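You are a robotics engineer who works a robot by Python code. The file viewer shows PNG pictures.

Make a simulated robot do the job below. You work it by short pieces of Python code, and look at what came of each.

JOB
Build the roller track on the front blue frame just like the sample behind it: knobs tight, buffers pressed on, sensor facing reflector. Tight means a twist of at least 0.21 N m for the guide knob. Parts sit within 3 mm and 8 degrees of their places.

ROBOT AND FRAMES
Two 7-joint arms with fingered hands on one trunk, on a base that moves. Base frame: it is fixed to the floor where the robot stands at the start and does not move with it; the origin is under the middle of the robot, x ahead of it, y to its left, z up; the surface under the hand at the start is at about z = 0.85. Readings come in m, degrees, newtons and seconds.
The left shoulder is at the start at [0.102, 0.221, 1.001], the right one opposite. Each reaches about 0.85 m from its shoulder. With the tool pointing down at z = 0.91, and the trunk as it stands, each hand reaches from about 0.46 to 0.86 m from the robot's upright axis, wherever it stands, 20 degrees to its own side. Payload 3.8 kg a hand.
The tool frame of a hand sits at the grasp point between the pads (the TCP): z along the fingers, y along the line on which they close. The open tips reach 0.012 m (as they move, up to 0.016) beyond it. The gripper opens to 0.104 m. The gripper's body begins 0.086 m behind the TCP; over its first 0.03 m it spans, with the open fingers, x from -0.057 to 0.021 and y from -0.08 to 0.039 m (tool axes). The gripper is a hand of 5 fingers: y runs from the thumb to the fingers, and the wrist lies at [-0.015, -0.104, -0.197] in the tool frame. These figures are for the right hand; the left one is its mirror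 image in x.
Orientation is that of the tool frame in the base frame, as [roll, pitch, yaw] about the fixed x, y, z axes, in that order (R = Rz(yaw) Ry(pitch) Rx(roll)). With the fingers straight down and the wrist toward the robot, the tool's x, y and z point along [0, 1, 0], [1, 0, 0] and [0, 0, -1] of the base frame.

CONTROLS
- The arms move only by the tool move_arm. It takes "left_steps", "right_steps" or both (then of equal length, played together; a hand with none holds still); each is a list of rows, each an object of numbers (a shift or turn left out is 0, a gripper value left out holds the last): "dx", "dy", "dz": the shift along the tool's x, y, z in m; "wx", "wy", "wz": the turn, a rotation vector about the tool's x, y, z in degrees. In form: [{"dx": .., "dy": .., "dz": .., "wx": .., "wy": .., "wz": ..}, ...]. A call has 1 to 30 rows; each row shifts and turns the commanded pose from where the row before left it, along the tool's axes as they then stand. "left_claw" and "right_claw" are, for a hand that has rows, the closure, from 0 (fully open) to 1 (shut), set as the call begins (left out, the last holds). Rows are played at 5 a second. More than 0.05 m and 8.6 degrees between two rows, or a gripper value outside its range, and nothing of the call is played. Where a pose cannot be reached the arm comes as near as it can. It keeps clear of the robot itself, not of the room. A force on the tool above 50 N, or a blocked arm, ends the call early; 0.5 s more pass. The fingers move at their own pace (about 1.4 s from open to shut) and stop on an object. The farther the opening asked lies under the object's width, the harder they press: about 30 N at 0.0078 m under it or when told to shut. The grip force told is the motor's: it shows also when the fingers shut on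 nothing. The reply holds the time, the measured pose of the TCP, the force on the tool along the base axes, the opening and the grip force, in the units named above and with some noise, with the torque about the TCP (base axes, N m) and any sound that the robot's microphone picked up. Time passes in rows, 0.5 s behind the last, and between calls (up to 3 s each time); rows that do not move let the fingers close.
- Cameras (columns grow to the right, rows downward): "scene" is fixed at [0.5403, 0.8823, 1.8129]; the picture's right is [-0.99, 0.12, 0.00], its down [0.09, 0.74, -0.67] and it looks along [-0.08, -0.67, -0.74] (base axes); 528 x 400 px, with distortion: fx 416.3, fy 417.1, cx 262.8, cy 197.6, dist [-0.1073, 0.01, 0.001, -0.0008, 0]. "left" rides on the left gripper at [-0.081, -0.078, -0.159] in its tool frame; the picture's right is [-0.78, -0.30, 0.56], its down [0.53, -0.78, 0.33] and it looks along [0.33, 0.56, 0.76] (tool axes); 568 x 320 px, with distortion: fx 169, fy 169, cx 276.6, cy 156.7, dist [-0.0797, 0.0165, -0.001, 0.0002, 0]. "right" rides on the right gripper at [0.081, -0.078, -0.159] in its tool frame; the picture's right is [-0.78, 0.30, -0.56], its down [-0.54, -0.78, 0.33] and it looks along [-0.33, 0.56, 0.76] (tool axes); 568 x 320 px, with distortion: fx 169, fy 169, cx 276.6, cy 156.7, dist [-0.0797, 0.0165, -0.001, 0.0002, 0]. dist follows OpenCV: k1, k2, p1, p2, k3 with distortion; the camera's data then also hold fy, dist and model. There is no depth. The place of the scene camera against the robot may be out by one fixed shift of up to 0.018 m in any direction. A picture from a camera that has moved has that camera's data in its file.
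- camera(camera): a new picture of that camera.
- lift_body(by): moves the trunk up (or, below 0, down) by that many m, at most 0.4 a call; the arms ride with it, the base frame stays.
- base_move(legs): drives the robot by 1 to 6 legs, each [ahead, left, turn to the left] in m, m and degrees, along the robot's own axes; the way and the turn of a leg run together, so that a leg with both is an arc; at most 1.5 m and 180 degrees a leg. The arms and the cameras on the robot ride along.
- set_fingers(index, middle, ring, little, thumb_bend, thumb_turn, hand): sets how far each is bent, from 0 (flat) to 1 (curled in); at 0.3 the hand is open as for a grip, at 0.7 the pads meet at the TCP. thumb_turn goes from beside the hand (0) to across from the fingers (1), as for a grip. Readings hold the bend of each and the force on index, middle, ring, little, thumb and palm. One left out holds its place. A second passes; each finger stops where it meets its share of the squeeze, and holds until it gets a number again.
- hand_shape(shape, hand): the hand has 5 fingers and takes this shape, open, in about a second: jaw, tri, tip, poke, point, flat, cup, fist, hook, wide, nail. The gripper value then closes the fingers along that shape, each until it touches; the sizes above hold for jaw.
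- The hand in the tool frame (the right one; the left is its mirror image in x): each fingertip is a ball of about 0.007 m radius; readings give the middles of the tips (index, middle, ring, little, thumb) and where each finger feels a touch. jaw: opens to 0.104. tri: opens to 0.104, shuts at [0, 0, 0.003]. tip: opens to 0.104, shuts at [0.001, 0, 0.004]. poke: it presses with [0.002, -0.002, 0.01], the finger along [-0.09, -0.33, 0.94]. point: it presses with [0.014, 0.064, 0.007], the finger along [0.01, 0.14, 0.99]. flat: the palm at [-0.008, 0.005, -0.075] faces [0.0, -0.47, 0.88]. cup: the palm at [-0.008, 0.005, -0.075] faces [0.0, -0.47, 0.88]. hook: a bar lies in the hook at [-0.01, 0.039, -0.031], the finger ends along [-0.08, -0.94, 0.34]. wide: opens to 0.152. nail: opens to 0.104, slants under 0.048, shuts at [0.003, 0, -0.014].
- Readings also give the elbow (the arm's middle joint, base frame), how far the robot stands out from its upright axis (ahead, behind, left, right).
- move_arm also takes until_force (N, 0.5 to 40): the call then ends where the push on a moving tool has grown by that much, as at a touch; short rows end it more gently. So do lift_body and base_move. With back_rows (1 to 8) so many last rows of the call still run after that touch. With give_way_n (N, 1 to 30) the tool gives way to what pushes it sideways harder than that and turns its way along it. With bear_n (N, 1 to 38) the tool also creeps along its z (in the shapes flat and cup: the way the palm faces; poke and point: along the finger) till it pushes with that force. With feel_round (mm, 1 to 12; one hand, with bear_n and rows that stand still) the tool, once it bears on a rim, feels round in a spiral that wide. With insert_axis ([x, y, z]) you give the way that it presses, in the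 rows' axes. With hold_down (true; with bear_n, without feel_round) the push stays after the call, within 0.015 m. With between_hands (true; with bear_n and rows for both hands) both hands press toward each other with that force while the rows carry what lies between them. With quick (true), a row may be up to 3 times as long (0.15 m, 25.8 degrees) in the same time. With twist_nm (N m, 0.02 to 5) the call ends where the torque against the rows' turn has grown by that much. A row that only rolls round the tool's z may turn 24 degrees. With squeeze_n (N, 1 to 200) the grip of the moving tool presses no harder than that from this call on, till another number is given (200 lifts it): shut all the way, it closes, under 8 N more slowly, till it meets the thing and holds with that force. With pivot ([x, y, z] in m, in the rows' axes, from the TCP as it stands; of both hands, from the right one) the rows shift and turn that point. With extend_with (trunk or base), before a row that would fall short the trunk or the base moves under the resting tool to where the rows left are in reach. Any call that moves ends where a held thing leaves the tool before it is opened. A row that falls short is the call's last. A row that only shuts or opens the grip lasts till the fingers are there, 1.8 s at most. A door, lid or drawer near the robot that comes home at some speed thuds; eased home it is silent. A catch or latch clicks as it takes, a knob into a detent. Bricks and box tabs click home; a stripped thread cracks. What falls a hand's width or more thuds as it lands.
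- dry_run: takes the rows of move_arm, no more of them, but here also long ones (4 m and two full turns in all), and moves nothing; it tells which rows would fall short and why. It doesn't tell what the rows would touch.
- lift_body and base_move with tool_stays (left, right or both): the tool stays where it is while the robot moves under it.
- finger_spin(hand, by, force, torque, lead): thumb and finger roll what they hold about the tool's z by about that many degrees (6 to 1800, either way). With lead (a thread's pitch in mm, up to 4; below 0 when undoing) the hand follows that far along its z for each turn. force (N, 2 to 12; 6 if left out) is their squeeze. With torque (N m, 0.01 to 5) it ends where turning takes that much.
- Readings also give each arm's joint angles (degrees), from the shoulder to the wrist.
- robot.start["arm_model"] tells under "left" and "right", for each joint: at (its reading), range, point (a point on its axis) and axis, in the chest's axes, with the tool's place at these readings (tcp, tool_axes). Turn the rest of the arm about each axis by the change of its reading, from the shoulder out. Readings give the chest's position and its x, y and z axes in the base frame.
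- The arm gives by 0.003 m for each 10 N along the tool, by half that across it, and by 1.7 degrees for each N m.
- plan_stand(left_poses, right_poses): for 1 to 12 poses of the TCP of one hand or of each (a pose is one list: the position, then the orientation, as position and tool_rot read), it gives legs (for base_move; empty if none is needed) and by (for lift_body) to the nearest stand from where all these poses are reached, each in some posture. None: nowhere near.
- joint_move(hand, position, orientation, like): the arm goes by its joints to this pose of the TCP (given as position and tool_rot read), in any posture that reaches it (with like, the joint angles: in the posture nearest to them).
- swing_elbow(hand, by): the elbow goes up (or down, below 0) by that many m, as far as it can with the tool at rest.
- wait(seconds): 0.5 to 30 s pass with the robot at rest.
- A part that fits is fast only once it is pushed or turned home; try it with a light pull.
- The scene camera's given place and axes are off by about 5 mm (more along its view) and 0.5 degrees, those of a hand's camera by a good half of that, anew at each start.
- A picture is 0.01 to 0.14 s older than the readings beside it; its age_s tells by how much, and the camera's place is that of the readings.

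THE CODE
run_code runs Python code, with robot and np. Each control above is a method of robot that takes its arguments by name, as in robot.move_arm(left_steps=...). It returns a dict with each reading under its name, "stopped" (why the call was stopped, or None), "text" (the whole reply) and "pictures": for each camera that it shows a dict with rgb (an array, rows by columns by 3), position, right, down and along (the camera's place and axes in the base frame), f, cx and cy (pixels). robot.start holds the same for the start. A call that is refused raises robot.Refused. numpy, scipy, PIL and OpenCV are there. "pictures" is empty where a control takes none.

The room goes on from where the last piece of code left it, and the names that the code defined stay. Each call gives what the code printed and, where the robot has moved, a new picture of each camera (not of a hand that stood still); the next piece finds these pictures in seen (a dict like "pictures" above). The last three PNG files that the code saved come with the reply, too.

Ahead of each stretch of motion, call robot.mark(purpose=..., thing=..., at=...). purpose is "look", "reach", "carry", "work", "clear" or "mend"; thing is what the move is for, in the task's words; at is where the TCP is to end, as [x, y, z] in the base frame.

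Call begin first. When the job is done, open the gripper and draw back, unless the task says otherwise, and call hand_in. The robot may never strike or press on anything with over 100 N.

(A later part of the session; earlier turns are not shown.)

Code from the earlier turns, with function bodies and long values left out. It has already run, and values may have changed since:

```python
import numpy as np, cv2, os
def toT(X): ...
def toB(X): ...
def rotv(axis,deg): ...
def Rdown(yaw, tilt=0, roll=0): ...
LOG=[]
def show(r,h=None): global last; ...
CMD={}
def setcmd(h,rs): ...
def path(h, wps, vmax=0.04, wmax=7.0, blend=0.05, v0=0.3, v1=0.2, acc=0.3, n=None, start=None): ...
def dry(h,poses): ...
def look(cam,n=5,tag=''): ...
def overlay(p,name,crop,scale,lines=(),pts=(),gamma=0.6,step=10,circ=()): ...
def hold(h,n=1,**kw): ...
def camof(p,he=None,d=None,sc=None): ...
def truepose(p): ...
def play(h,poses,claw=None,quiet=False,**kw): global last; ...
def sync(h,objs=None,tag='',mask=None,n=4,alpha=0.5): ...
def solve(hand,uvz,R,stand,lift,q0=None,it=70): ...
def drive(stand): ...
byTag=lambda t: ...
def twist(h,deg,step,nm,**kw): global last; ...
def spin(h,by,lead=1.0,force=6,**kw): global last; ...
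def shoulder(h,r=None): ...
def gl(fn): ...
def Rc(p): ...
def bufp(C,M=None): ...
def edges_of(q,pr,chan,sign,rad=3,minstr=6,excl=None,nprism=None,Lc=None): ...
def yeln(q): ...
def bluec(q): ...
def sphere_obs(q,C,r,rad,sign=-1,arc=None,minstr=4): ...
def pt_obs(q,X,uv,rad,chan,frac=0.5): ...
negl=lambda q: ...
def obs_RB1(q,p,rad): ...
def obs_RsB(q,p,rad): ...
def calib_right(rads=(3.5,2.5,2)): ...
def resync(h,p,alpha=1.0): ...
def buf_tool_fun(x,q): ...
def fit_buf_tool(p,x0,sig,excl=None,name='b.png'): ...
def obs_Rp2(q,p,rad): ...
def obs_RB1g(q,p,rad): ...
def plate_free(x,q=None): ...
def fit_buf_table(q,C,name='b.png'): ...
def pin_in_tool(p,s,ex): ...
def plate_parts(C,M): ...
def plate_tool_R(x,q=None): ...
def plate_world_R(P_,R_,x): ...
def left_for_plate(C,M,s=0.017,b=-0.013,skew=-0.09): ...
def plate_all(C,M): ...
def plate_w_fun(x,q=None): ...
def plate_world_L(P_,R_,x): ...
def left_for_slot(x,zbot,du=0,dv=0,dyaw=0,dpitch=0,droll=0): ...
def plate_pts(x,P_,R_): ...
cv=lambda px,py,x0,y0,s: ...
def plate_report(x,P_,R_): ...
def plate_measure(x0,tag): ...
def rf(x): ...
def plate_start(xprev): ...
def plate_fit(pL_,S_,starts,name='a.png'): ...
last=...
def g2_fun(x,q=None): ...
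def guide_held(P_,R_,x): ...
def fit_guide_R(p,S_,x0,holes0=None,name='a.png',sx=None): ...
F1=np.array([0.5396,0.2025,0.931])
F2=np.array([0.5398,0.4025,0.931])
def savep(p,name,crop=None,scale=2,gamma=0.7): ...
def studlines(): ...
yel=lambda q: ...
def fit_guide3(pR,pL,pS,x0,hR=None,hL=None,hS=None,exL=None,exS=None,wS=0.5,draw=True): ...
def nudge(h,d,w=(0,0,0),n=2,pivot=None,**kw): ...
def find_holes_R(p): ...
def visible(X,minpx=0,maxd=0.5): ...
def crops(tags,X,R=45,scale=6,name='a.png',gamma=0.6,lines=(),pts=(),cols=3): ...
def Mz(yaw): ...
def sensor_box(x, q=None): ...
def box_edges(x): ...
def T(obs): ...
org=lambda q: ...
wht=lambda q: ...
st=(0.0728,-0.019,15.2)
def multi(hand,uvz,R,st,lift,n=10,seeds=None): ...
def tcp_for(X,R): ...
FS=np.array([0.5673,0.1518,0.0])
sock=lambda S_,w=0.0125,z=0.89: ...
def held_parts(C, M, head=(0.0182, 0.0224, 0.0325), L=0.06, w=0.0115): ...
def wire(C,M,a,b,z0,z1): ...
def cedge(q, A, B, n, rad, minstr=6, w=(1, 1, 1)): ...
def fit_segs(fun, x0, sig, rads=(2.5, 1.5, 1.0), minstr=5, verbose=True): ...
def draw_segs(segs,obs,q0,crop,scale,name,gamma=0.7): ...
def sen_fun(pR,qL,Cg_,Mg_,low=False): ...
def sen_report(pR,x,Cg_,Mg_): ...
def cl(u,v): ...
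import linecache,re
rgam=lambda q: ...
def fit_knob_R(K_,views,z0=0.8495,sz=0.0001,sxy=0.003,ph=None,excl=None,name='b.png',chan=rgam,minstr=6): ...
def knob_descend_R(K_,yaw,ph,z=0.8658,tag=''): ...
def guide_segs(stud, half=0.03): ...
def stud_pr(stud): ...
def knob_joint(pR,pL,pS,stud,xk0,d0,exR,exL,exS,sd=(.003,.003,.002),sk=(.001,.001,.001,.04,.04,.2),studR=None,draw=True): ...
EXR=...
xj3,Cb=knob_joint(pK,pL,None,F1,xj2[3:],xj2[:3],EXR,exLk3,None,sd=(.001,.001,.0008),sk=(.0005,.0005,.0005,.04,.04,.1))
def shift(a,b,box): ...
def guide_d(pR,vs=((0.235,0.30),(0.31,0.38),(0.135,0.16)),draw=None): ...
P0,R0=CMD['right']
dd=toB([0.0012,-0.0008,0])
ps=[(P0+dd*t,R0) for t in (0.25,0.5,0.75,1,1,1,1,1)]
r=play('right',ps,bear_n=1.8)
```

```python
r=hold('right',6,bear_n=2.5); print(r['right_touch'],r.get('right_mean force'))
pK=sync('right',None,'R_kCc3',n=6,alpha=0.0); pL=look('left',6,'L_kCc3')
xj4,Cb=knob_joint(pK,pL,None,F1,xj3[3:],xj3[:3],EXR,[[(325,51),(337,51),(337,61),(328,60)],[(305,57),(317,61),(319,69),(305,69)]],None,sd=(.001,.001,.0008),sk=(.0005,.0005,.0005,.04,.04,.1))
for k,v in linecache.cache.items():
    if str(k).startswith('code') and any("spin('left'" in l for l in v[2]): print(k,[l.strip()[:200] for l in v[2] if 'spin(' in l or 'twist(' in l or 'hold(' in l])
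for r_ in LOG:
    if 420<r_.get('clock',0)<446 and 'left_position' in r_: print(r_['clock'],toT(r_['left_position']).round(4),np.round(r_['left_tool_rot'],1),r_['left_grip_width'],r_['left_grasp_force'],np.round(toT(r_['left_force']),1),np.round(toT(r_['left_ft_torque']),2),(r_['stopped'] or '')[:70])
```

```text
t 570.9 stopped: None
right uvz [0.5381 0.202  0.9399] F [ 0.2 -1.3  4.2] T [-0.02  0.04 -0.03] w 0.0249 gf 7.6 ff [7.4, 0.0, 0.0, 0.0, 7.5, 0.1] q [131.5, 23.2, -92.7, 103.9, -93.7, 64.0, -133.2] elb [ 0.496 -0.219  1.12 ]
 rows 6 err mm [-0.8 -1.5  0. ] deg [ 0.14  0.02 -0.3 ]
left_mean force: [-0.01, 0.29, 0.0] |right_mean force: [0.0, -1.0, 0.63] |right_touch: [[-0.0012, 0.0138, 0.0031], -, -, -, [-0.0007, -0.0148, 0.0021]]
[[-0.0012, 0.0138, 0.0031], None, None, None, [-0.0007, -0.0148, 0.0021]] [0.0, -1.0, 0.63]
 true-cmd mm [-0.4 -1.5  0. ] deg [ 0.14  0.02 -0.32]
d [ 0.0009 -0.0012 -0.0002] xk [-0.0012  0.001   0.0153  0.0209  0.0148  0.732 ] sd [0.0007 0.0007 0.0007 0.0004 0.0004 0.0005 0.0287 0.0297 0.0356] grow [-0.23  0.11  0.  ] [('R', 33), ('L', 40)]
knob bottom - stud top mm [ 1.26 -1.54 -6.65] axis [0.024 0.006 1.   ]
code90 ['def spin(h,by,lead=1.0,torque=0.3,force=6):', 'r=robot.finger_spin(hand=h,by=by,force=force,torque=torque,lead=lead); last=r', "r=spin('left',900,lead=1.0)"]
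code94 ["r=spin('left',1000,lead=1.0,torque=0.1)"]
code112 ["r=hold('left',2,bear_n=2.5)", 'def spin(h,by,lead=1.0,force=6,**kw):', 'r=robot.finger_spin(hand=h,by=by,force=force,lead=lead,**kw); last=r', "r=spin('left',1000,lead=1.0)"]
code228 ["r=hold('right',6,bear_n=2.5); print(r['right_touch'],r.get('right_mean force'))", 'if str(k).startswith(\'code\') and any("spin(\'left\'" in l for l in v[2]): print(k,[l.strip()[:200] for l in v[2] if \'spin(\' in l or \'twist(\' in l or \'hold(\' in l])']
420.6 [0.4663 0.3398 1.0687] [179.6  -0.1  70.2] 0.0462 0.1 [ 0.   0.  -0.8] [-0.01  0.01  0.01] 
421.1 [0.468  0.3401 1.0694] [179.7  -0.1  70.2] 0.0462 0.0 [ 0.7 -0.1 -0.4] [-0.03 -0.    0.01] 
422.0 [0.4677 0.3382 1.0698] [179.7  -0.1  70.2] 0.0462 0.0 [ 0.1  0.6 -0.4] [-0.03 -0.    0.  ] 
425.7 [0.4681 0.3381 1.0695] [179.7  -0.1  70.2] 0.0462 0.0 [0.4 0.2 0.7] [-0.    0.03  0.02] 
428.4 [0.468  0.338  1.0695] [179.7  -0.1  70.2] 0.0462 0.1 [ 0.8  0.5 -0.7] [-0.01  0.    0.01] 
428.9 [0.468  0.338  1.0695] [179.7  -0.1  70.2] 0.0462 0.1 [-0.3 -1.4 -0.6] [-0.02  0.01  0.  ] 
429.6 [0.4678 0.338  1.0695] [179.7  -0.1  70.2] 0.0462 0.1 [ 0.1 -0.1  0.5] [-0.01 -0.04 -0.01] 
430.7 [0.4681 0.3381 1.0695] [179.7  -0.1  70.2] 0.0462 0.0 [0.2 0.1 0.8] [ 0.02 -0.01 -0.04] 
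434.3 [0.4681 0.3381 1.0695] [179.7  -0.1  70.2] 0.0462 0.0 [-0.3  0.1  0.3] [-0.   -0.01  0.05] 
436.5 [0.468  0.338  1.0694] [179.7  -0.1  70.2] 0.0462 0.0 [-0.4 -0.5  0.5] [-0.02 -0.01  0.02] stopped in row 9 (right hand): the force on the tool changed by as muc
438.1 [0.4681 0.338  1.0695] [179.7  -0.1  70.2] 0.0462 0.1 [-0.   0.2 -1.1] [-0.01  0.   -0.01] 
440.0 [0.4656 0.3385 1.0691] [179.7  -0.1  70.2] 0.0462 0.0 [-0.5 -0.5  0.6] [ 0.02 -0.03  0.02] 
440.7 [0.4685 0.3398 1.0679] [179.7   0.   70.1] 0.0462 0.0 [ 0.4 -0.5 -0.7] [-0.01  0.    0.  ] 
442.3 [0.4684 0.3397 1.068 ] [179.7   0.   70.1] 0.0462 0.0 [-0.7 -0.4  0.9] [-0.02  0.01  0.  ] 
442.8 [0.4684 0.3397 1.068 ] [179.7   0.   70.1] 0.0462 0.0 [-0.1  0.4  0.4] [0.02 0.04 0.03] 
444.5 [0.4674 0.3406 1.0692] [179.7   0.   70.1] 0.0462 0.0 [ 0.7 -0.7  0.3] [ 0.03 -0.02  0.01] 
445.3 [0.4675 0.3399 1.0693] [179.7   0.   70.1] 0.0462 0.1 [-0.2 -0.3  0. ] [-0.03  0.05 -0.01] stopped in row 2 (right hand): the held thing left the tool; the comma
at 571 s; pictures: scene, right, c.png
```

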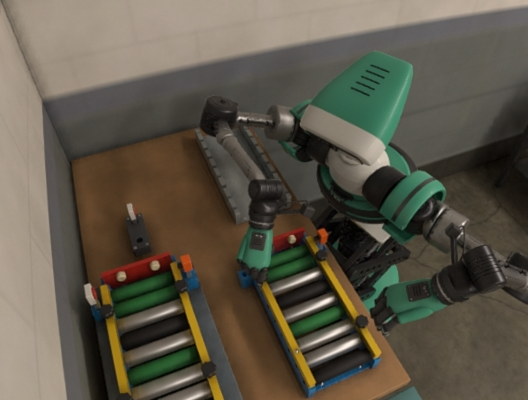

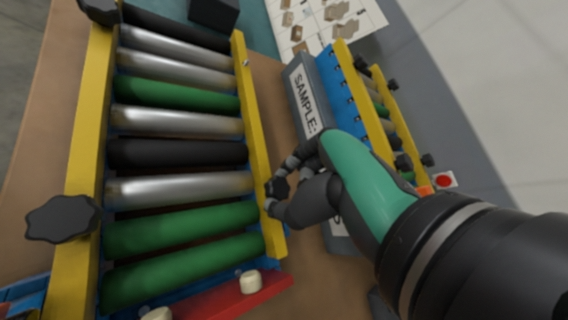

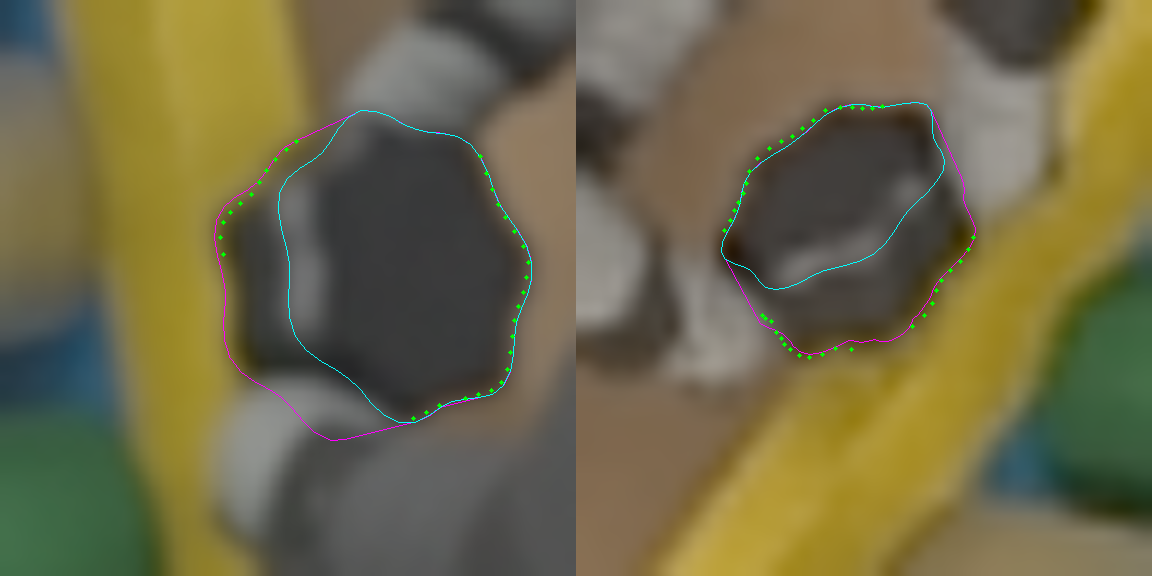

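```python
robot.mark(purpose='work',thing='guide knob',at=toB([F1[0],F1[1],0.937]).tolist())
r=spin('right',1070,lead=1.0)
pK=sync('right',None,'R_kCs',n=6,alpha=0.0); pL=look('left',6,'L_kCs')
q=camof(pK); qL=camof(pL)
print(fit_knob_R(F1[:2]+[0.001,-0.0012],[qL],z0=0.922,sz=0.004,sxy=0.0002,excl={0:[[(326,50),(338,50),(338,62),(329,61)],[(305,58),(316,62),(318,70),(305,70)]]},name='a.png'))
overlay(q,'b.png',(245,160,305,225),12,gamma=0.6);
```

```text
t 626.3 stopped: None
right uvz [0.5373 0.2025 0.9348] F [-0.5 -0.1 -0.7] T [-0.03  0.02 -0.02] w 0.0297 gf 0.0 ff [0.0, 0.1, 0.1, 0.1, 0.0, 0.0] q [131.2, 23.1, -93.0, 104.2, -94.3, 63.7, -132.7] elb [ 0.496 -0.219  1.116]
{'stopped': None, 'clock': 626.3, 'fingers rolled': 1073.0, 'strokes': 28} [179.9, -0.1, 160.0]
 true-cmd mm [0.5 0.3 0.1] deg [-0.09 -0.04  0.  ]
 n 47 rms px 0.24 x [0.0002 0.0003 0.9209 0.4251] sd [0.0003 0.0003 0.0004 0.0622] grow 0.1
(array([0.5408, 0.2016, 0.9209]), np.float64(0.42506225328976055))
at 626 s; pictures: scene, right, a.png, b.png
```

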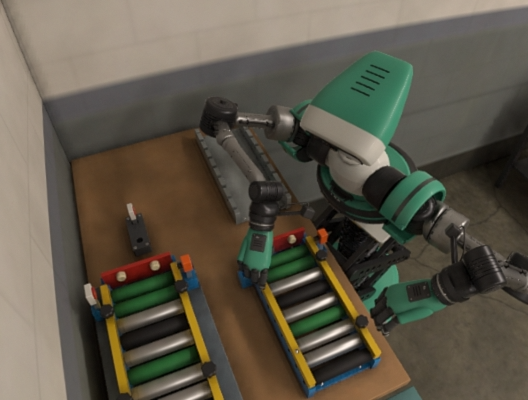

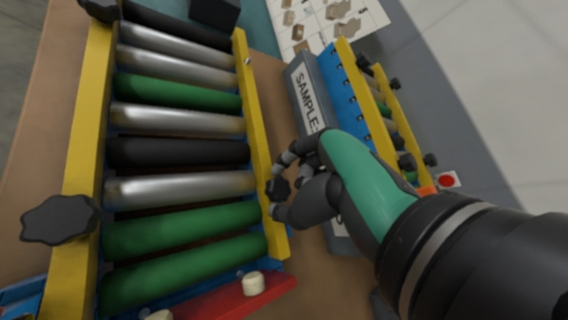

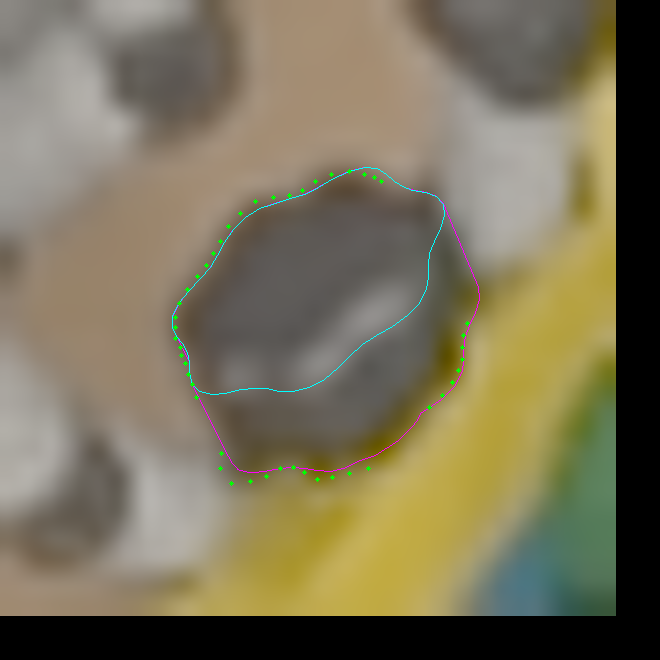

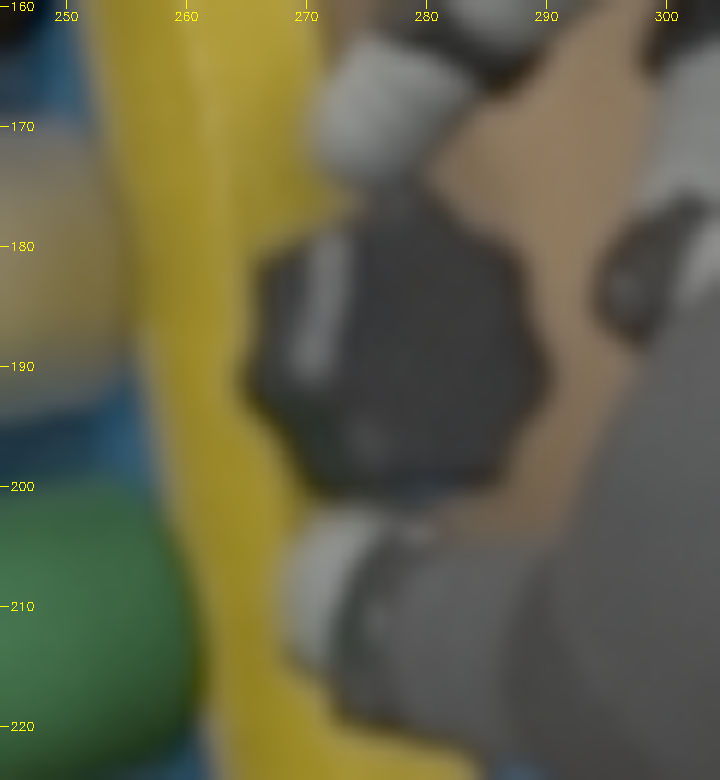

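```python
EXR2={0:[[(268,163),(284,163),(282,177),(270,177)],[(266,200),(283,200),(283,215),(266,215)]]}
Kf,ph=fit_knob_R(F1[:2]-[0.0005,0],[q],z0=0.9222,excl=EXR2,name='a.png')
P_,R_=truepose(pK); print(Kf,'head centre in tool',(R_.T@(toB(Kf+[0,0,0.0128])-P_)).round(4),'TCP',toT(P_), last['right_fingertips'][0],last['right_fingertips'][4])
```

```text
n 44 rms px 0.15 x [-0.0002 -0.0003  0.9222  0.4934] sd [0.0002 0.0002 0.0001 0.0282] grow -0.48
[0.5389 0.2022 0.9222] head centre in tool [-0.0013  0.0002 -0.0001] TCP [0.5377 0.2028 0.9349] [0.007, 0.0203, 0.0045] [-0.0082, -0.0235, 0.0028]
at 626 s; pictures: a.png
```

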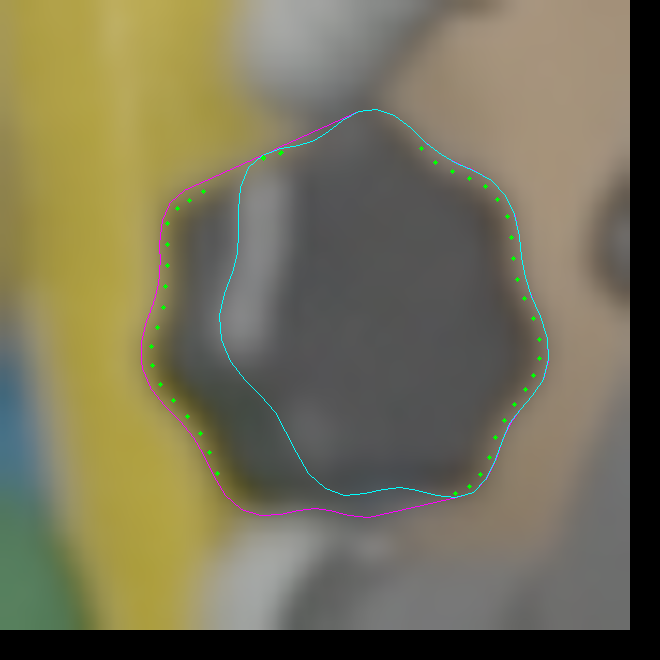

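```python
P0,R0=CMD['right']; P1=P0+R0@np.array([-0.0012,0.0007,-0.002])
r=play('right',[(P1,R0)]*3,claw=1.0,squeeze_n=25); print(r['right_touch'])
if r['right_grip_width']>0.015:
    r=twist('right',84,3,0.28)
    print(np.round(toT(r['right_ft_torque']),3))
```

```text
t 628.1 stopped: None
right uvz [0.539  0.2026 0.9353] F [-1.6 -0.9 -3.3] T [ 0.02 -0.01  0.02] w 0.0196 gf 24.9 ff [23.6, 0.0, 0.0, 0.0, 24.7, 0.0] q [131.2, 23.2, -92.9, 104.1, -94.1, 63.8, -133.0] elb [ 0.496 -0.219  1.116]
 rows 3 err mm [ 0.3  0.2 -1.5] deg [-0.08  0.06  0.  ]
left_mean force: [0.14, 0.09, 0.0] |right_mean force: [-0.53, -1.0, -0.85] |right_touch: [[0.0004, 0.0127, 0.0027], -, -, -, [0.0003, -0.0155, 0.0015]]
[[0.0004, 0.0127, 0.0027], None, None, None, [0.0003, -0.0155, 0.0015]]
t 634.1 stopped: None
right uvz [0.5398 0.2031 0.9356] F [-1.3 -1.1 -6.6] T [ 0.01 -0.09  0.14] w 0.0186 gf 25.1 ff [25.3, 0.1, 0.0, 0.1, 26.0, 0.1] q [137.6, -4.0, -98.4, 81.6, -90.1, 106.5, -57.3] elb [ 0.456 -0.09   1.149]
[179.8, 0.1, 76.6] [[-0.0001, 0.0129, 0.0031], None, None, None, [-0.0011, -0.0147, 0.0023]] None
[ 0.008 -0.085  0.14 ]
at 634 s; pictures: scene, right
```

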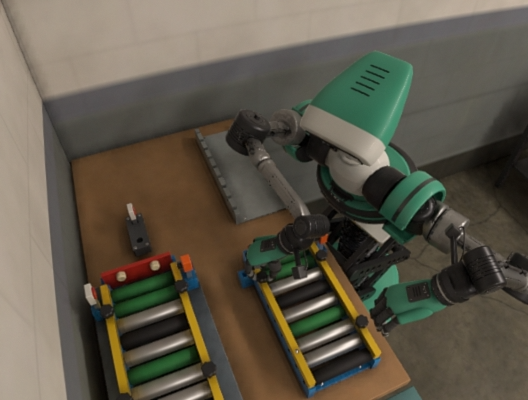

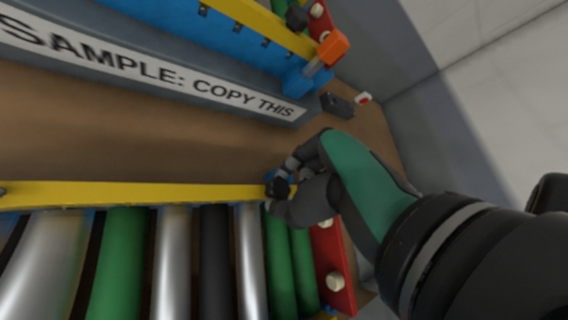

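```python
print([l for l in last['text'].split('\n') if 'allow' in l])
P0,R0=CMD['right']
print(dry('right',[(P0,R0@rotv([0,0,1],a)) for a in range(4,49,4)]))
```

```text
["right joints allow a turn about the tool's z of: [40.0, -110.0]"]
every row is in reach
right fingertips at the last pose, as now bent (base frame): [[0.475, 0.323, 0.933], [0.458, 0.335, 0.996], [0.443, 0.329, 1.002], [0.432, 0.325, 1.008], [0.456, 0.353, 0.934]]
at 634 s; pictures: scene
```

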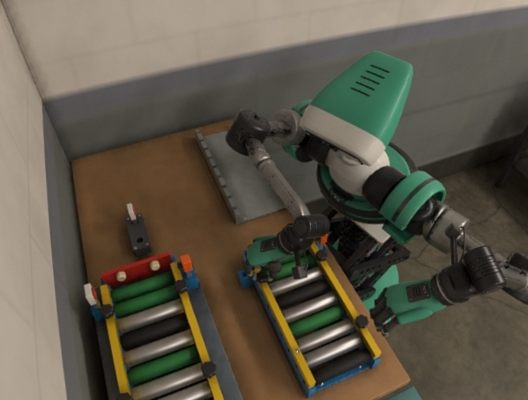

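```python
def twist2(h,deg,step,nm,dz=0.0):
    global last
    n=int(round(deg/step)); rows=[dict(wz=step,dz=(dz/4 if i<4 else 0)) for i in range(n)]
    r=robot.move_arm(**{h+'_steps':rows},twist_nm=nm); last=r
    show(r,h); print(r[h+'_tool_rot'],r.get(h+'_touch'),np.round(toT(r[h+'_ft_torque']),3)); setcmd(h,[r]); return r
r=twist2('right',45,3,0.16,dz=0.001)
tq=[toT(robot.camera(camera='right').get('right_ft_torque',[0,0,0]))[2] for i in range(6)]; print(np.round(tq,3))
```

```text
t 637.7 stopped: stopped in row 11 (right hand): the torque grew by the amount asked; the commanded pose is now the measured one
right uvz [0.5394 0.2027 0.9352] F [-1.2 -2.   0.2] T [-0.09 -0.04  0.29] w 0.0184 gf 24.7 ff [26.3, 0.0, 0.0, 0.2, 25.7, 0.0] q [138.6, -14.1, -104.5, 63.6, -76.9, 115.1, -40.2] elb [ 0.431 -0.043  1.145]
[179.8, 0.1, 48.7] [[-0.0004, 0.0143, 0.0038], None, None, None, [0.0004, -0.015, 0.0024]] [-0.093 -0.037  0.29 ]
[0. 0. 0. 0. 0. 0.]
at 638 s; pictures: scene, right
```

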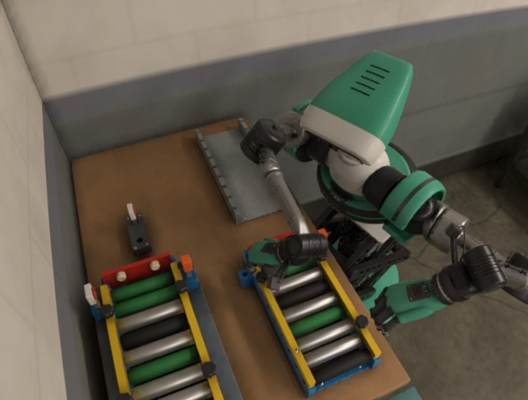

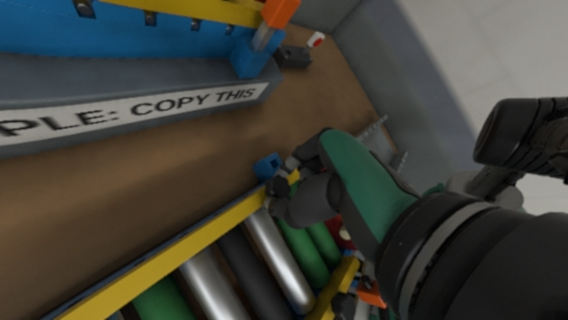

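```python
qq=camof(byTag('R_kC'))
lns=[[[0.75,0.07,z],[0.96,0.07,z]] for z in (0.8495,0.93)]+[[[0.73,0.099,1.0145],[0.90,0.099,1.0145]],[[0.73,0.09,0.9797],[0.91,0.09,0.9797]]]
overlay(qq,'a.png',(0,100,300,320),4,lines=lns,gamma=0.5,step=20)
print(toT(qq['position']))
for y in (10,15,20,25,30,35):
    R=Rdown(y); a=solve('right',[0.8699,0.0198,0.866],R,st,0.008,[120,30,-95,60,-108,70,-150])
    cam=np.array([0.8699,0.0198,0.866])+toT(R@[0.081,-0.078,-0.159]); kn=np.array([0.8699,0.0198,0.866])+toT(R@[0.02,0.052,-0.05])
    print(y,a,'cam',cam.round(3),'knuckle',kn.round(3))
# hand outline from the scene picture at knob C: camera size
crops([byTag('S_senl'),byTag('L_g2d')],[0.82,0.0,1.15],R=30,scale=10,cols=2,name='b.png')
```

```text
[0.8783 0.0448 1.0748]
10 (array([ 117.,   24.,  -97.,   54., -104.,   62., -140.]), 32.4, array([ 0.52, -0.22,  1.05])) cam [0.779 0.086 1.025] knuckle [0.918 0.049 0.916]
15 (array([ 117.,   25.,  -96.,   54., -102.,   60., -146.]), 26.0, array([ 0.52, -0.23,  1.05])) cam [0.774 0.078 1.025] knuckle [0.915 0.053 0.916]
20 (array([ 116.,   26.,  -95.,   54., -100.,   59., -153.]), 19.0, array([ 0.52, -0.23,  1.04])) cam [0.769 0.069 1.025] knuckle [0.912 0.056 0.916]
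25 (array([ 115.,   26.,  -93.,   53.,  -97.,   58., -160.]), 11.6, array([ 0.52, -0.23,  1.04])) cam [0.765 0.06  1.025] knuckle [0.909 0.06  0.916]
30 (array([ 114.,   26.,  -90.,   51.,  -95.,   58., -168.]), 3.9, array([ 0.52, -0.23,  1.04])) cam [0.762 0.051 1.025] knuckle [0.905 0.063 0.916]
35 (array([ 115.,   28.,  -94.,   53.,  -90.,   56., -172.]), -5.5, array([ 0.52, -0.24,  1.04])) cam [0.76  0.041 1.025] knuckle [0.901 0.066 0.916]
at 638 s; pictures: a.png, b.png
```

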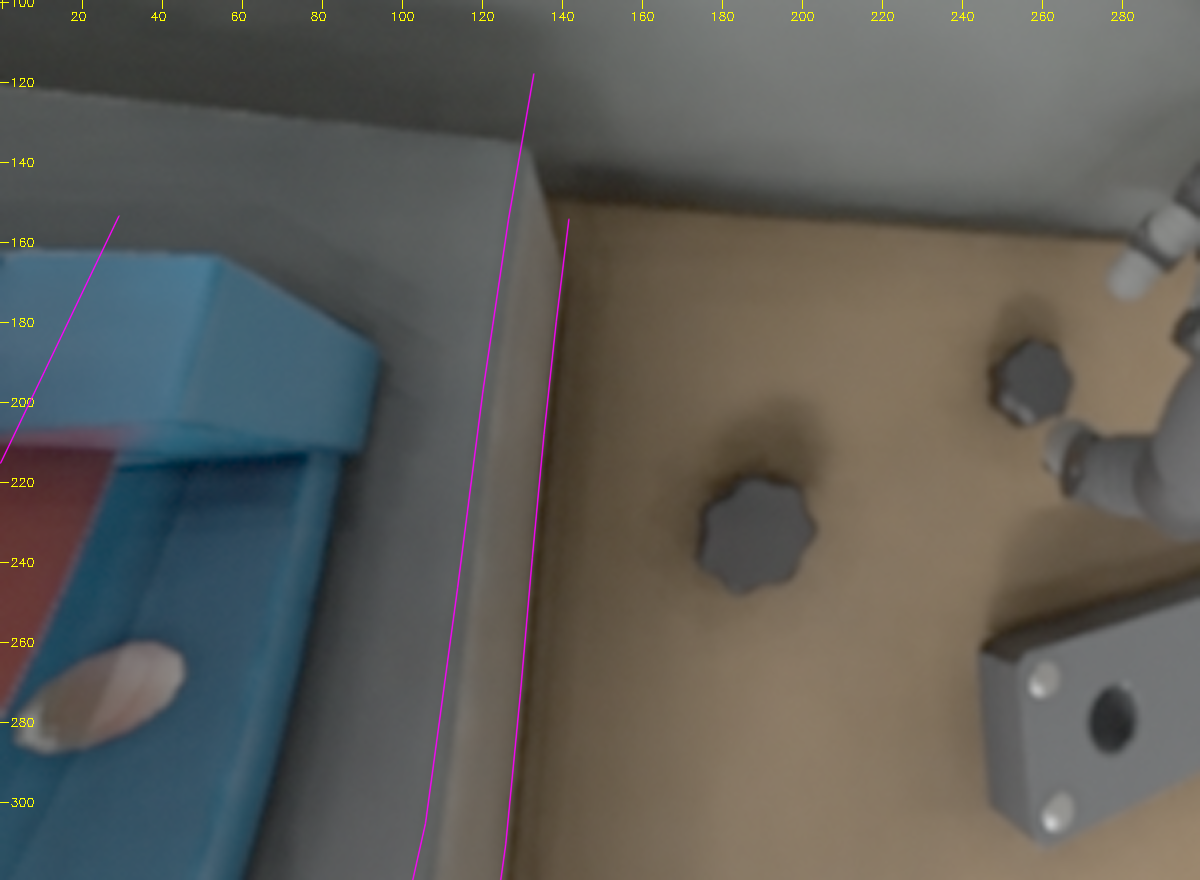

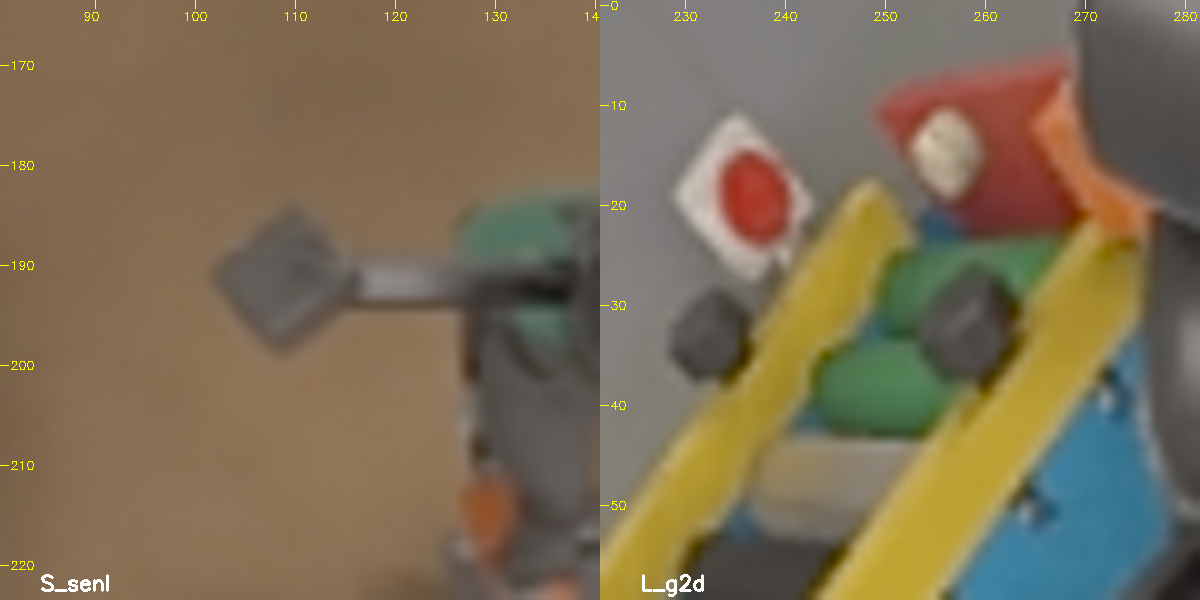

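```python
YD=22; Pc=toT(CMD['right'][0])
wps=[(Pc+[0,0,0.05],Rdown(-38)),([0.62,0.03,1.0],Rdown(0)),([0.84,0.005,0.975],Rdown(YD)),([0.8695,0.0195,0.915],Rdown(YD))]
ps=path('right',wps,vmax=0.04,wmax=7.5,blend=[0.03,0.08,0.04],v0=0.3,v1=0.2)
t=dry('right',ps+[(toB([0.8695,0.0195,0.866]),Rdown(YD))]); print(len(ps),t[:200])
if t.startswith('every'):
    robot.mark(purpose='clear',thing='guide knob',at=toB(Pc+[0,0,0.05]).tolist())
    r=hold('right',1,claw=0.58)
    robot.mark(purpose='reach',thing='guide knob',at=toB([0.8695,0.0195,0.8658]).tolist())
    r=play('right',ps)
    pK=sync('right',None,'R_kD',n=6,alpha=0.0); Sx=look('scene',4,'S_kD'); pL=look('left',4,'L_kCdone')
    q=camof(pK); q['tp']=truepose(pK)
    KDf,phD=fit_knob_R([0.8695,0.0198],[q],name='b.png',ph=0.115); print(KDf)
    print('knob C seated',fit_knob_R(F1[:2]+[0.001,-0.0012],[camof(pL),camof(Sx)],z0=0.922,sz=0.004,sxy=0.002,name='a.png'))
```

```text
18 every row is in reach
right fingertips at the last pose, as now bent (base frame): [[0.847, 0.256, 0.86], [0.837, 0.237, 0.923], [0.845, 0.223, 0.929], [0.851, 0.213, 0.935], [0.818, 0.234, 0.861]]
t 639.8 stopped: None
right uvz [0.54   0.2023 0.9351] F [-1.1  0.4  1. ] T [-0.    0.02 -0.02] w 0.0438 gf 0.1 ff [0.0, 0.1, 0.0, 0.0, 0.0, 0.0] q [138.5, -14.0, -104.4, 63.6, -76.7, 115.2, -39.8] elb [ 0.432 -0.048  1.14 ]
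 rows 1 err mm [ 0.6 -0.4 -0.1] deg [-0.05  0.08 -0.3 ]
left_mean force: [-0.08, 0.09, 0.01] |right_mean force: [-0.22, -0.66, -0.16]
t 643.7 stopped: None
right uvz [0.8682 0.0166 0.9131] F [ 0.6 -0.8  0.2] T [ 0.01 -0.04 -0.01] w 0.0438 gf 0.0 ff [0.0, 0.0, 0.1, 0.1, 0.0, 0.1] q [120.3, 24.9, -95.4, 50.0, -93.8, 62.0, -159.0] elb [ 0.511 -0.226  1.067]
 rows 18 err mm [-1.3 -2.9 -1.9] deg [ 0.02  0.22 -0.2 ]
 true-cmd mm [-0.3 -3.2 -2.3] deg [ 0.09  0.15 -0.17]
 n 60 rms px 0.27 x [0.0011 0.0029 0.8495 0.1407] sd [0.0002 0.0001 0.0001 0.0277] grow -0.09
[0.8706 0.0227 0.8495]
 n 91 rms px 0.21 x [-0.0009  0.0008  0.9227  0.4786] sd [0.0004 0.0003 0.0004 0.0419] grow -0.06
knob C seated (array([0.5397, 0.2021, 0.9227]), np.float64(0.4786359101980696))
at 644 s; pictures: scene, right, b.png, a.png
```

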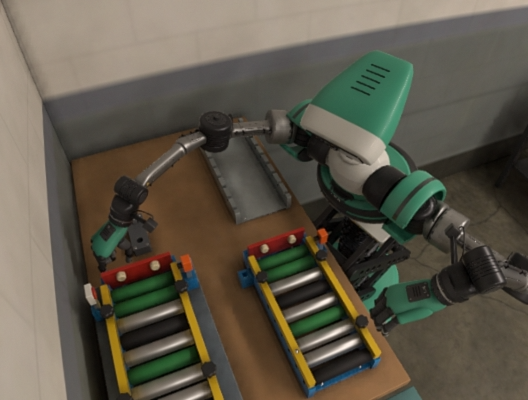

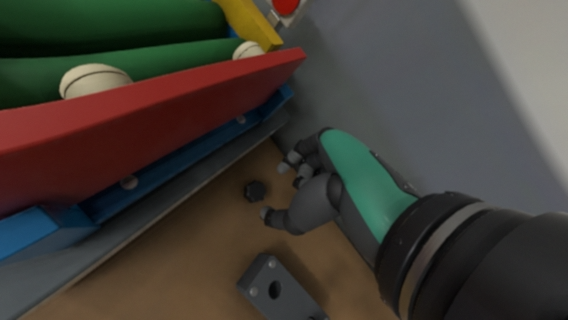

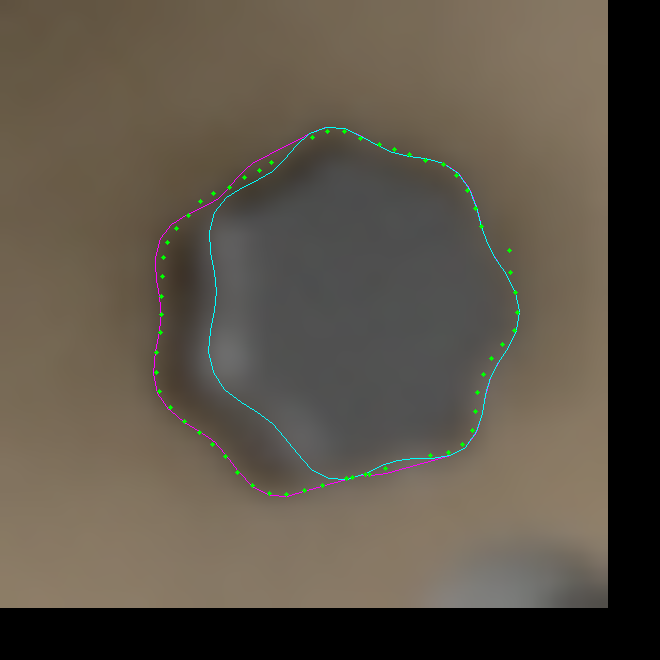

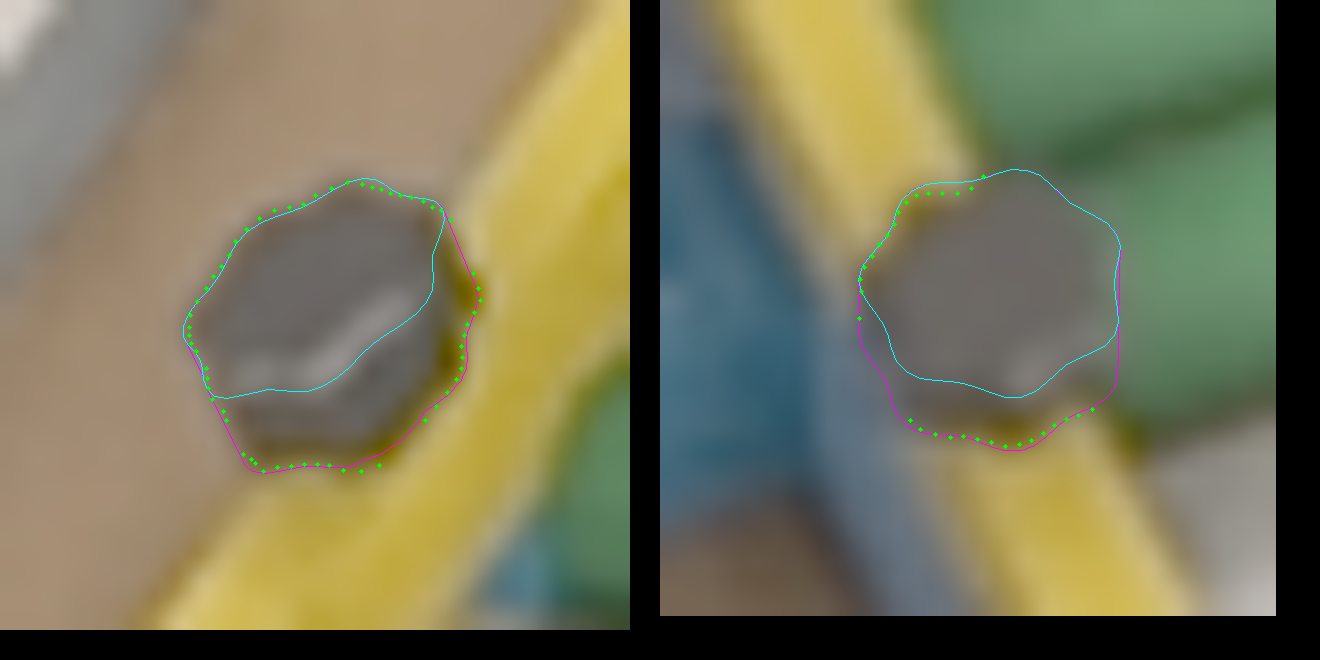

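```python
resync('right',pK,0.6)
Rk=Rdown(YD); Pg=np.array([0.8702,0.0221,0.8658])-toT(Rk@np.array([0.0002,-0.0005,0]))
ps=path('right',[(Pg+[0,0,0.025],Rk),(Pg,Rk)],vmax=0.005,blend=0.012,v0=0.6,v1=0.5)
r=play('right',ps,claw=0.58,until_force=4)
pK=sync('right',None,'R_kDg',n=8,alpha=0.0); q=camof(pK); q['tp']=truepose(pK)
K2,ph=fit_knob_R([0.8702,0.0221],[q],ph=phD,excl={0:[[(258,198),(275,196),(280,210),(258,210)]]}); Pt,Rt=q['tp']
print('knob head centre in tool',np.round(Rt.T@(toB(K2+[0,0,0.0135])-Pt),4), r['right_fingertips'][0], r['right_fingertips'][4])
```

```text
resync mm [-0.3 -3.2 -2.3] deg [ 0.09  0.15 -0.17]
t 646.4 stopped: None
right uvz [0.8711 0.0224 0.8666] F [-0.7  0.8 -0.2] T [-0.01 -0.01 -0.02] w 0.0438 gf 0.0 ff [0.0, 0.1, 0.0, 0.1, 0.0, 0.1] q [116.3, 25.0, -96.7, 51.3, -95.9, 57.4, -156.7] elb [ 0.514 -0.223  1.048]
 rows 11 err mm [0.4 0.3 0.8] deg [ 0.06  0.13 -0.3 ]
 true-cmd mm [0.3 0.2 0.4] deg [ 0.08  0.12 -0.29]
 n 39 rms px 0.27 x [ 0.0003 -0.0003  0.8495  0.0884] sd [0.0002 0.0002 0.0001 0.0354] grow -0.26
knob head centre in tool [-0.0002 -0.0007  0.0032] [0.0001, 0.0291, 0.0037] [-0.0002, -0.0295, 0.0027]
at 646 s; pictures: scene, right, b.png
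```

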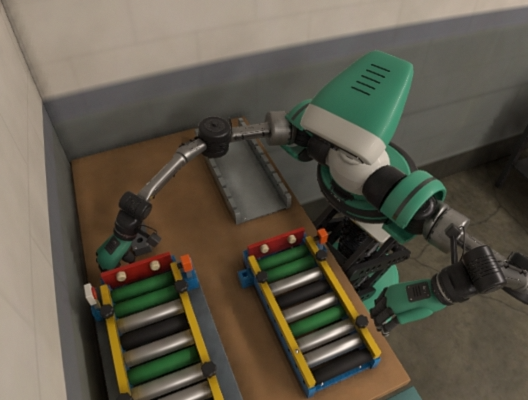

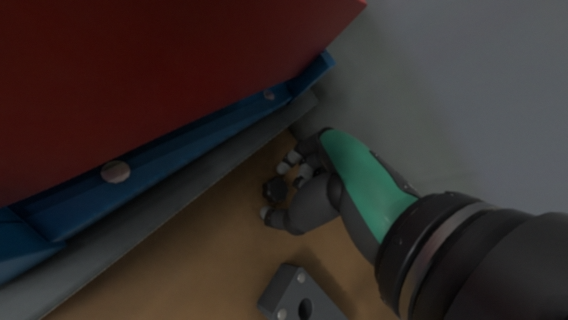

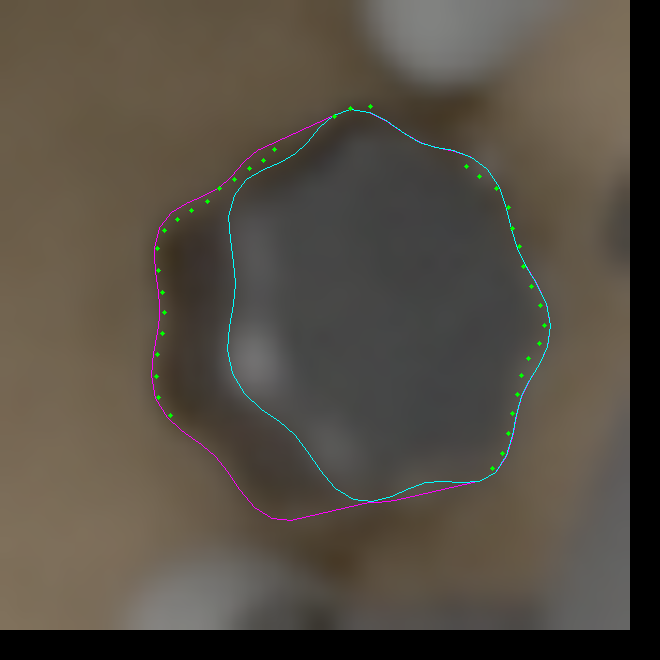

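```python
for stx in ((0.06,0.03,25),(0.06,0.05,27),(0.06,0.07,25),(0.06,0.06,30),(0.065,0.09,22)):
    lf=0.008; print(stx)
    for nm,p,ys in (('F2',[0.5398,0.4025,0.937],(-45,-30,-15,0,30,60,70)),('refl',[0.8009,-0.144,0.935],(-30,0,10)),('refl up',[0.8009,-0.144,0.99],(0,)),('FS',[0.5673,0.1518,0.95],(-30,0,10))):
        print('  ',nm,[(y,round(solve('right',p,Rdown(y),stx,lf,[133,20,-95,75,-100,90,-90])[1])) for y in ys], solve('right',p,Rdown(0),stx,lf,[133,20,-95,75,-100,90,-90])[2])
crops([byTag('R_kCdone')] if False else [seen_ for seen_ in [byTag('R_kCs')]],[0.5673,0.1518,0.89],R=40,scale=8,cols=1,lines=sock(FS),name='a.png')
for o in visible([0.5673,0.1518,0.89])[:30]: print(o)
```

```text
(0.06, 0.03, 25)
   F2 [(-45, -27), (-30, -10), (-15, 4), (0, 12), (30, 24), (60, 31), (70, 18)] [0.44 0.06 1.12]
   refl [(-30, 21), (0, 32), (10, 20)] [ 0.44 -0.34  1.03]
   refl up [(0, 28)] [ 0.45 -0.33  1.05]
   FS [(-30, 9), (0, 17), (10, 21)] [ 0.51 -0.19  1.13]
(0.06, 0.05, 27)
   F2 [(-45, -6), (-30, 5), (-15, 13), (0, 19), (30, 31), (60, 34), (70, 21)] [0.46 0.06 1.13]
   refl [(-30, 20), (0, 29), (10, 17)] [ 0.44 -0.33  1.02]
   refl up [(0, 25)] [ 0.45 -0.32  1.04]
   FS [(-30, 7), (0, 15), (10, 19)] [ 0.51 -0.19  1.12]
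(0.06, 0.07, 25)
   F2 [(-45, 0), (-30, 7), (-15, 14), (0, 20), (30, 32), (60, 34), (70, 20)] [0.46 0.06 1.14]
   refl [(-30, 22), (0, 26), (10, 14)] [ 0.43 -0.32  1.03]
   refl up [(0, 23)] [ 0.44 -0.3   1.04]
   FS [(-30, 7), (0, 15), (10, 18)] [ 0.5  -0.19  1.11]
(0.06, 0.06, 30)
   F2 [(-45, 1), (-30, 9), (-15, 15), (0, 21), (30, 34), (60, 36), (70, 23)] [0.48 0.06 1.14]
   refl [(-30, 20), (0, 26), (10, 14)] [ 0.43 -0.32  1.02]
   refl up [(0, 23)] [ 0.45 -0.3   1.03]
   FS [(-30, 4), (0, 12), (10, 15)] [ 0.51 -0.19  1.1 ]
(0.065, 0.09, 22)
   F2 [(-45, 0), (-30, 7), (-15, 14), (0, 20), (30, 32), (60, 34), (70, 20)] [0.46 0.06 1.14]
   refl [(-30, 24), (0, 25), (10, 12)] [ 0.42 -0.31  1.03]
   refl up [(0, 22)] [ 0.43 -0.3   1.04]
   FS [(-30, 8), (0, 16), (10, 17)] [ 0.49 -0.19  1.11]
(np.float64(0.17), 'dragG1', [269.0, 255.0], [0.56, 0.05, 1.03])
(np.float64(0.171), 'gripG1', [272.0, 255.0], [0.56, 0.05, 1.03])
(np.float64(0.183), 'hoverGd1', [279.0, 264.0], [0.54, 0.05, 1.04])
(np.float64(0.237), 'L_slot8', [241.0, 277.0], [0.45, 0.2, 1.09])
(np.float64(0.25), 'R_ho', [193.0, 277.0], [0.38, 0.18, 1.05])
(np.float64(0.25), 'R_ho2', [193.0, 277.0], [0.38, 0.18, 1.05])
(np.float64(0.25), 'R_ho3', [194.0, 276.0], [0.38, 0.18, 1.05])
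(np.float64(0.251), 'R_kCs', [284.0, 228.0], [0.43, 0.19, 1.09])
(np.float64(0.255), 'R_kCc3', [281.0, 228.0], [0.43, 0.18, 1.1])
(np.float64(0.256), 'L_slot7', [249.0, 276.0], [0.44, 0.2, 1.11])
(np.float64(0.258), 'seat3', [186.0, 190.0], [0.38, 0.18, 1.06])
(np.float64(0.259), 'seat2', [206.0, 211.0], [0.38, 0.14, 1.07])
(np.float64(0.261), 'R_kCc', [279.0, 229.0], [0.43, 0.19, 1.11])
(np.float64(0.261), 'R_kCc2', [280.0, 229.0], [0.42, 0.19, 1.11])
(np.float64(0.263), 'L_slot6', [255.0, 277.0], [0.45, 0.21, 1.12])
(np.float64(0.263), 'seat1c', [222.0, 233.0], [0.39, 0.11, 1.07])
(np.float64(0.264), 'R_kCh2', [278.0, 229.0], [0.43, 0.19, 1.11])
(np.float64(0.265), 'L_slot2', [264.0, 279.0], [0.44, 0.21, 1.12])
(np.float64(0.266), 'L_slot3', [260.0, 276.0], [0.44, 0.2, 1.12])
(np.float64(0.267), 'seat4', [167.0, 165.0], [0.38, 0.22, 1.07])
(np.float64(0.271), 'seat1b', [225.0, 231.0], [0.38, 0.11, 1.09])
(np.float64(0.272), 'L_slot5', [256.0, 269.0], [0.44, 0.2, 1.12])
(np.float64(0.272), 'R_kCh', [273.0, 228.0], [0.43, 0.18, 1.12])
(np.float64(0.275), 'seat5', [145.0, 140.0], [0.38, 0.25, 1.06])
(np.float64(0.276), 'seat1', [231.0, 225.0], [0.38, 0.11, 1.09])
(np.float64(0.278), 'L_slot4', [253.0, 260.0], [0.42, 0.17, 1.13])
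(np.float64(0.283), 'hover3', [200.0, 174.0], [0.38, 0.18, 1.1])
(np.float64(0.285), 'L_slot', [272.0, 260.0], [0.4, 0.19, 1.12])
(np.float64(0.285), 'hover2', [219.0, 199.0], [0.38, 0.14, 1.1])
(np.float64(0.292), 'hover1', [236.0, 217.0], [0.38, 0.11, 1.11])
at 646 s; pictures: a.png
```

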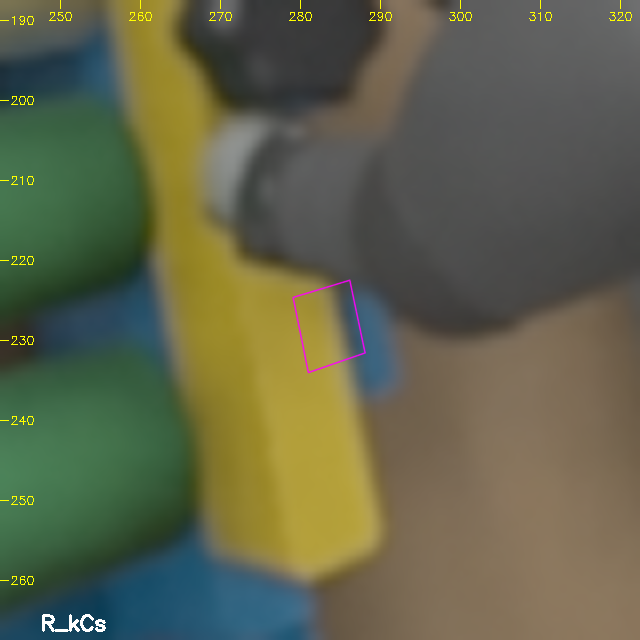

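```python
r=hold('right',3,claw=1.0,squeeze_n=8); print(r['right_touch'])
Pc=toT(CMD['right'][0])
wps=[(Pc+[0,-0.003,0.05],None),([0.82,-0.005,0.98],Rdown(YD)),([0.60,0.03,1.005],Rdown(38))]
ps=path('right',wps,vmax=0.04,wmax=7.5,blend=[0.03,0.05],v0=0.25,v1=0.3)
t=dry('right',ps); print(len(ps),t[:60])
if 0.02<r['right_grip_width']<0.032 and t.startswith('every'):
    robot.mark(purpose='carry',thing='guide knob',at=toB([F2[0],F2[1],0.94]).tolist())
    r=play('right',ps); print(r['right_touch'])
    r=drive((0.06,0.06,25))
```

```text
t 648.5 stopped: None
right uvz [0.8711 0.0225 0.8668] F [ 0.6 -0.6 -0.3] T [-0.02 -0.   -0.01] w 0.0263 gf 7.8 ff [6.7, 0.0, 0.1, 0.1, 6.8, 0.0] q [116.3, 25.0, -96.7, 51.3, -95.9, 57.5, -156.7] elb [ 0.514 -0.223  1.048]
 rows 3 err mm [0.4 0.4 1. ] deg [ 0.06  0.13 -0.3 ]
left_mean force: [-0.03, 0.2, 0.17] |right_mean force: [0.16, -0.04, 0.02] |right_touch: [[0.0005, 0.0128, 0.0032], -, -, -, [0.0012, -0.0165, 0.0026]]
[[0.0005, 0.0128, 0.0032], None, None, None, [0.0012, -0.0165, 0.0026]]
12 every row is in reach
right fingertips at the last pose, as 
t 651.3 stopped: None
right uvz [0.6007 0.0307 1.0031] F [ 0.2  0.4 -0.5] T [ 0.03  0.03 -0.01] w 0.0263 gf 8.4 ff [6.8, 0.0, 0.0, 0.0, 6.4, 0.0] q [138.7, 50.2, -91.0, 113.4, -88.2, 75.2, -136.1] elb [ 0.45  -0.356  1.118]
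 rows 12 err mm [ 0.7  0.7 -1.9] deg [-0.1 -0.2 -0.3]
right_touch: [[0.0008, 0.0129, 0.0017], -, -, -, [0.0013, -0.016, 0.0009]]
[[0.0008, 0.0129, 0.0017], None, None, None, [0.0013, -0.016, 0.0009]]
t 653.0 stopped: None
left uvz [0.264  0.5797 1.0574] F [0.  0.1 0.4] T [0.02 0.04 0.01] w 0.0271 gf 0.0 ff [0.1, 0.1, 0.0, 0.0, 0.1, 0.0] q [88.2, 96.3, -27.9, 107.1, 120.5, -94.3, -17.0] elb [-0.077  0.569  1.041]
right uvz [0.5726 0.1975 1.0034] F [-0.1 -0.9  0.3] T [ 0.03  0.   -0.02] w 0.0263 gf 8.2 ff [6.7, 0.0, 0.1, 0.1, 6.5, 0.0] q [138.6, 50.2, -90.9, 113.2, -88.1, 75.2, -136.2] elb [ 0.494 -0.207  1.117]
stand [0.0607 0.0606] 24.7 [0.573, 0.363, 0.574, 0.491]
at 653 s; pictures: scene, right, left
```

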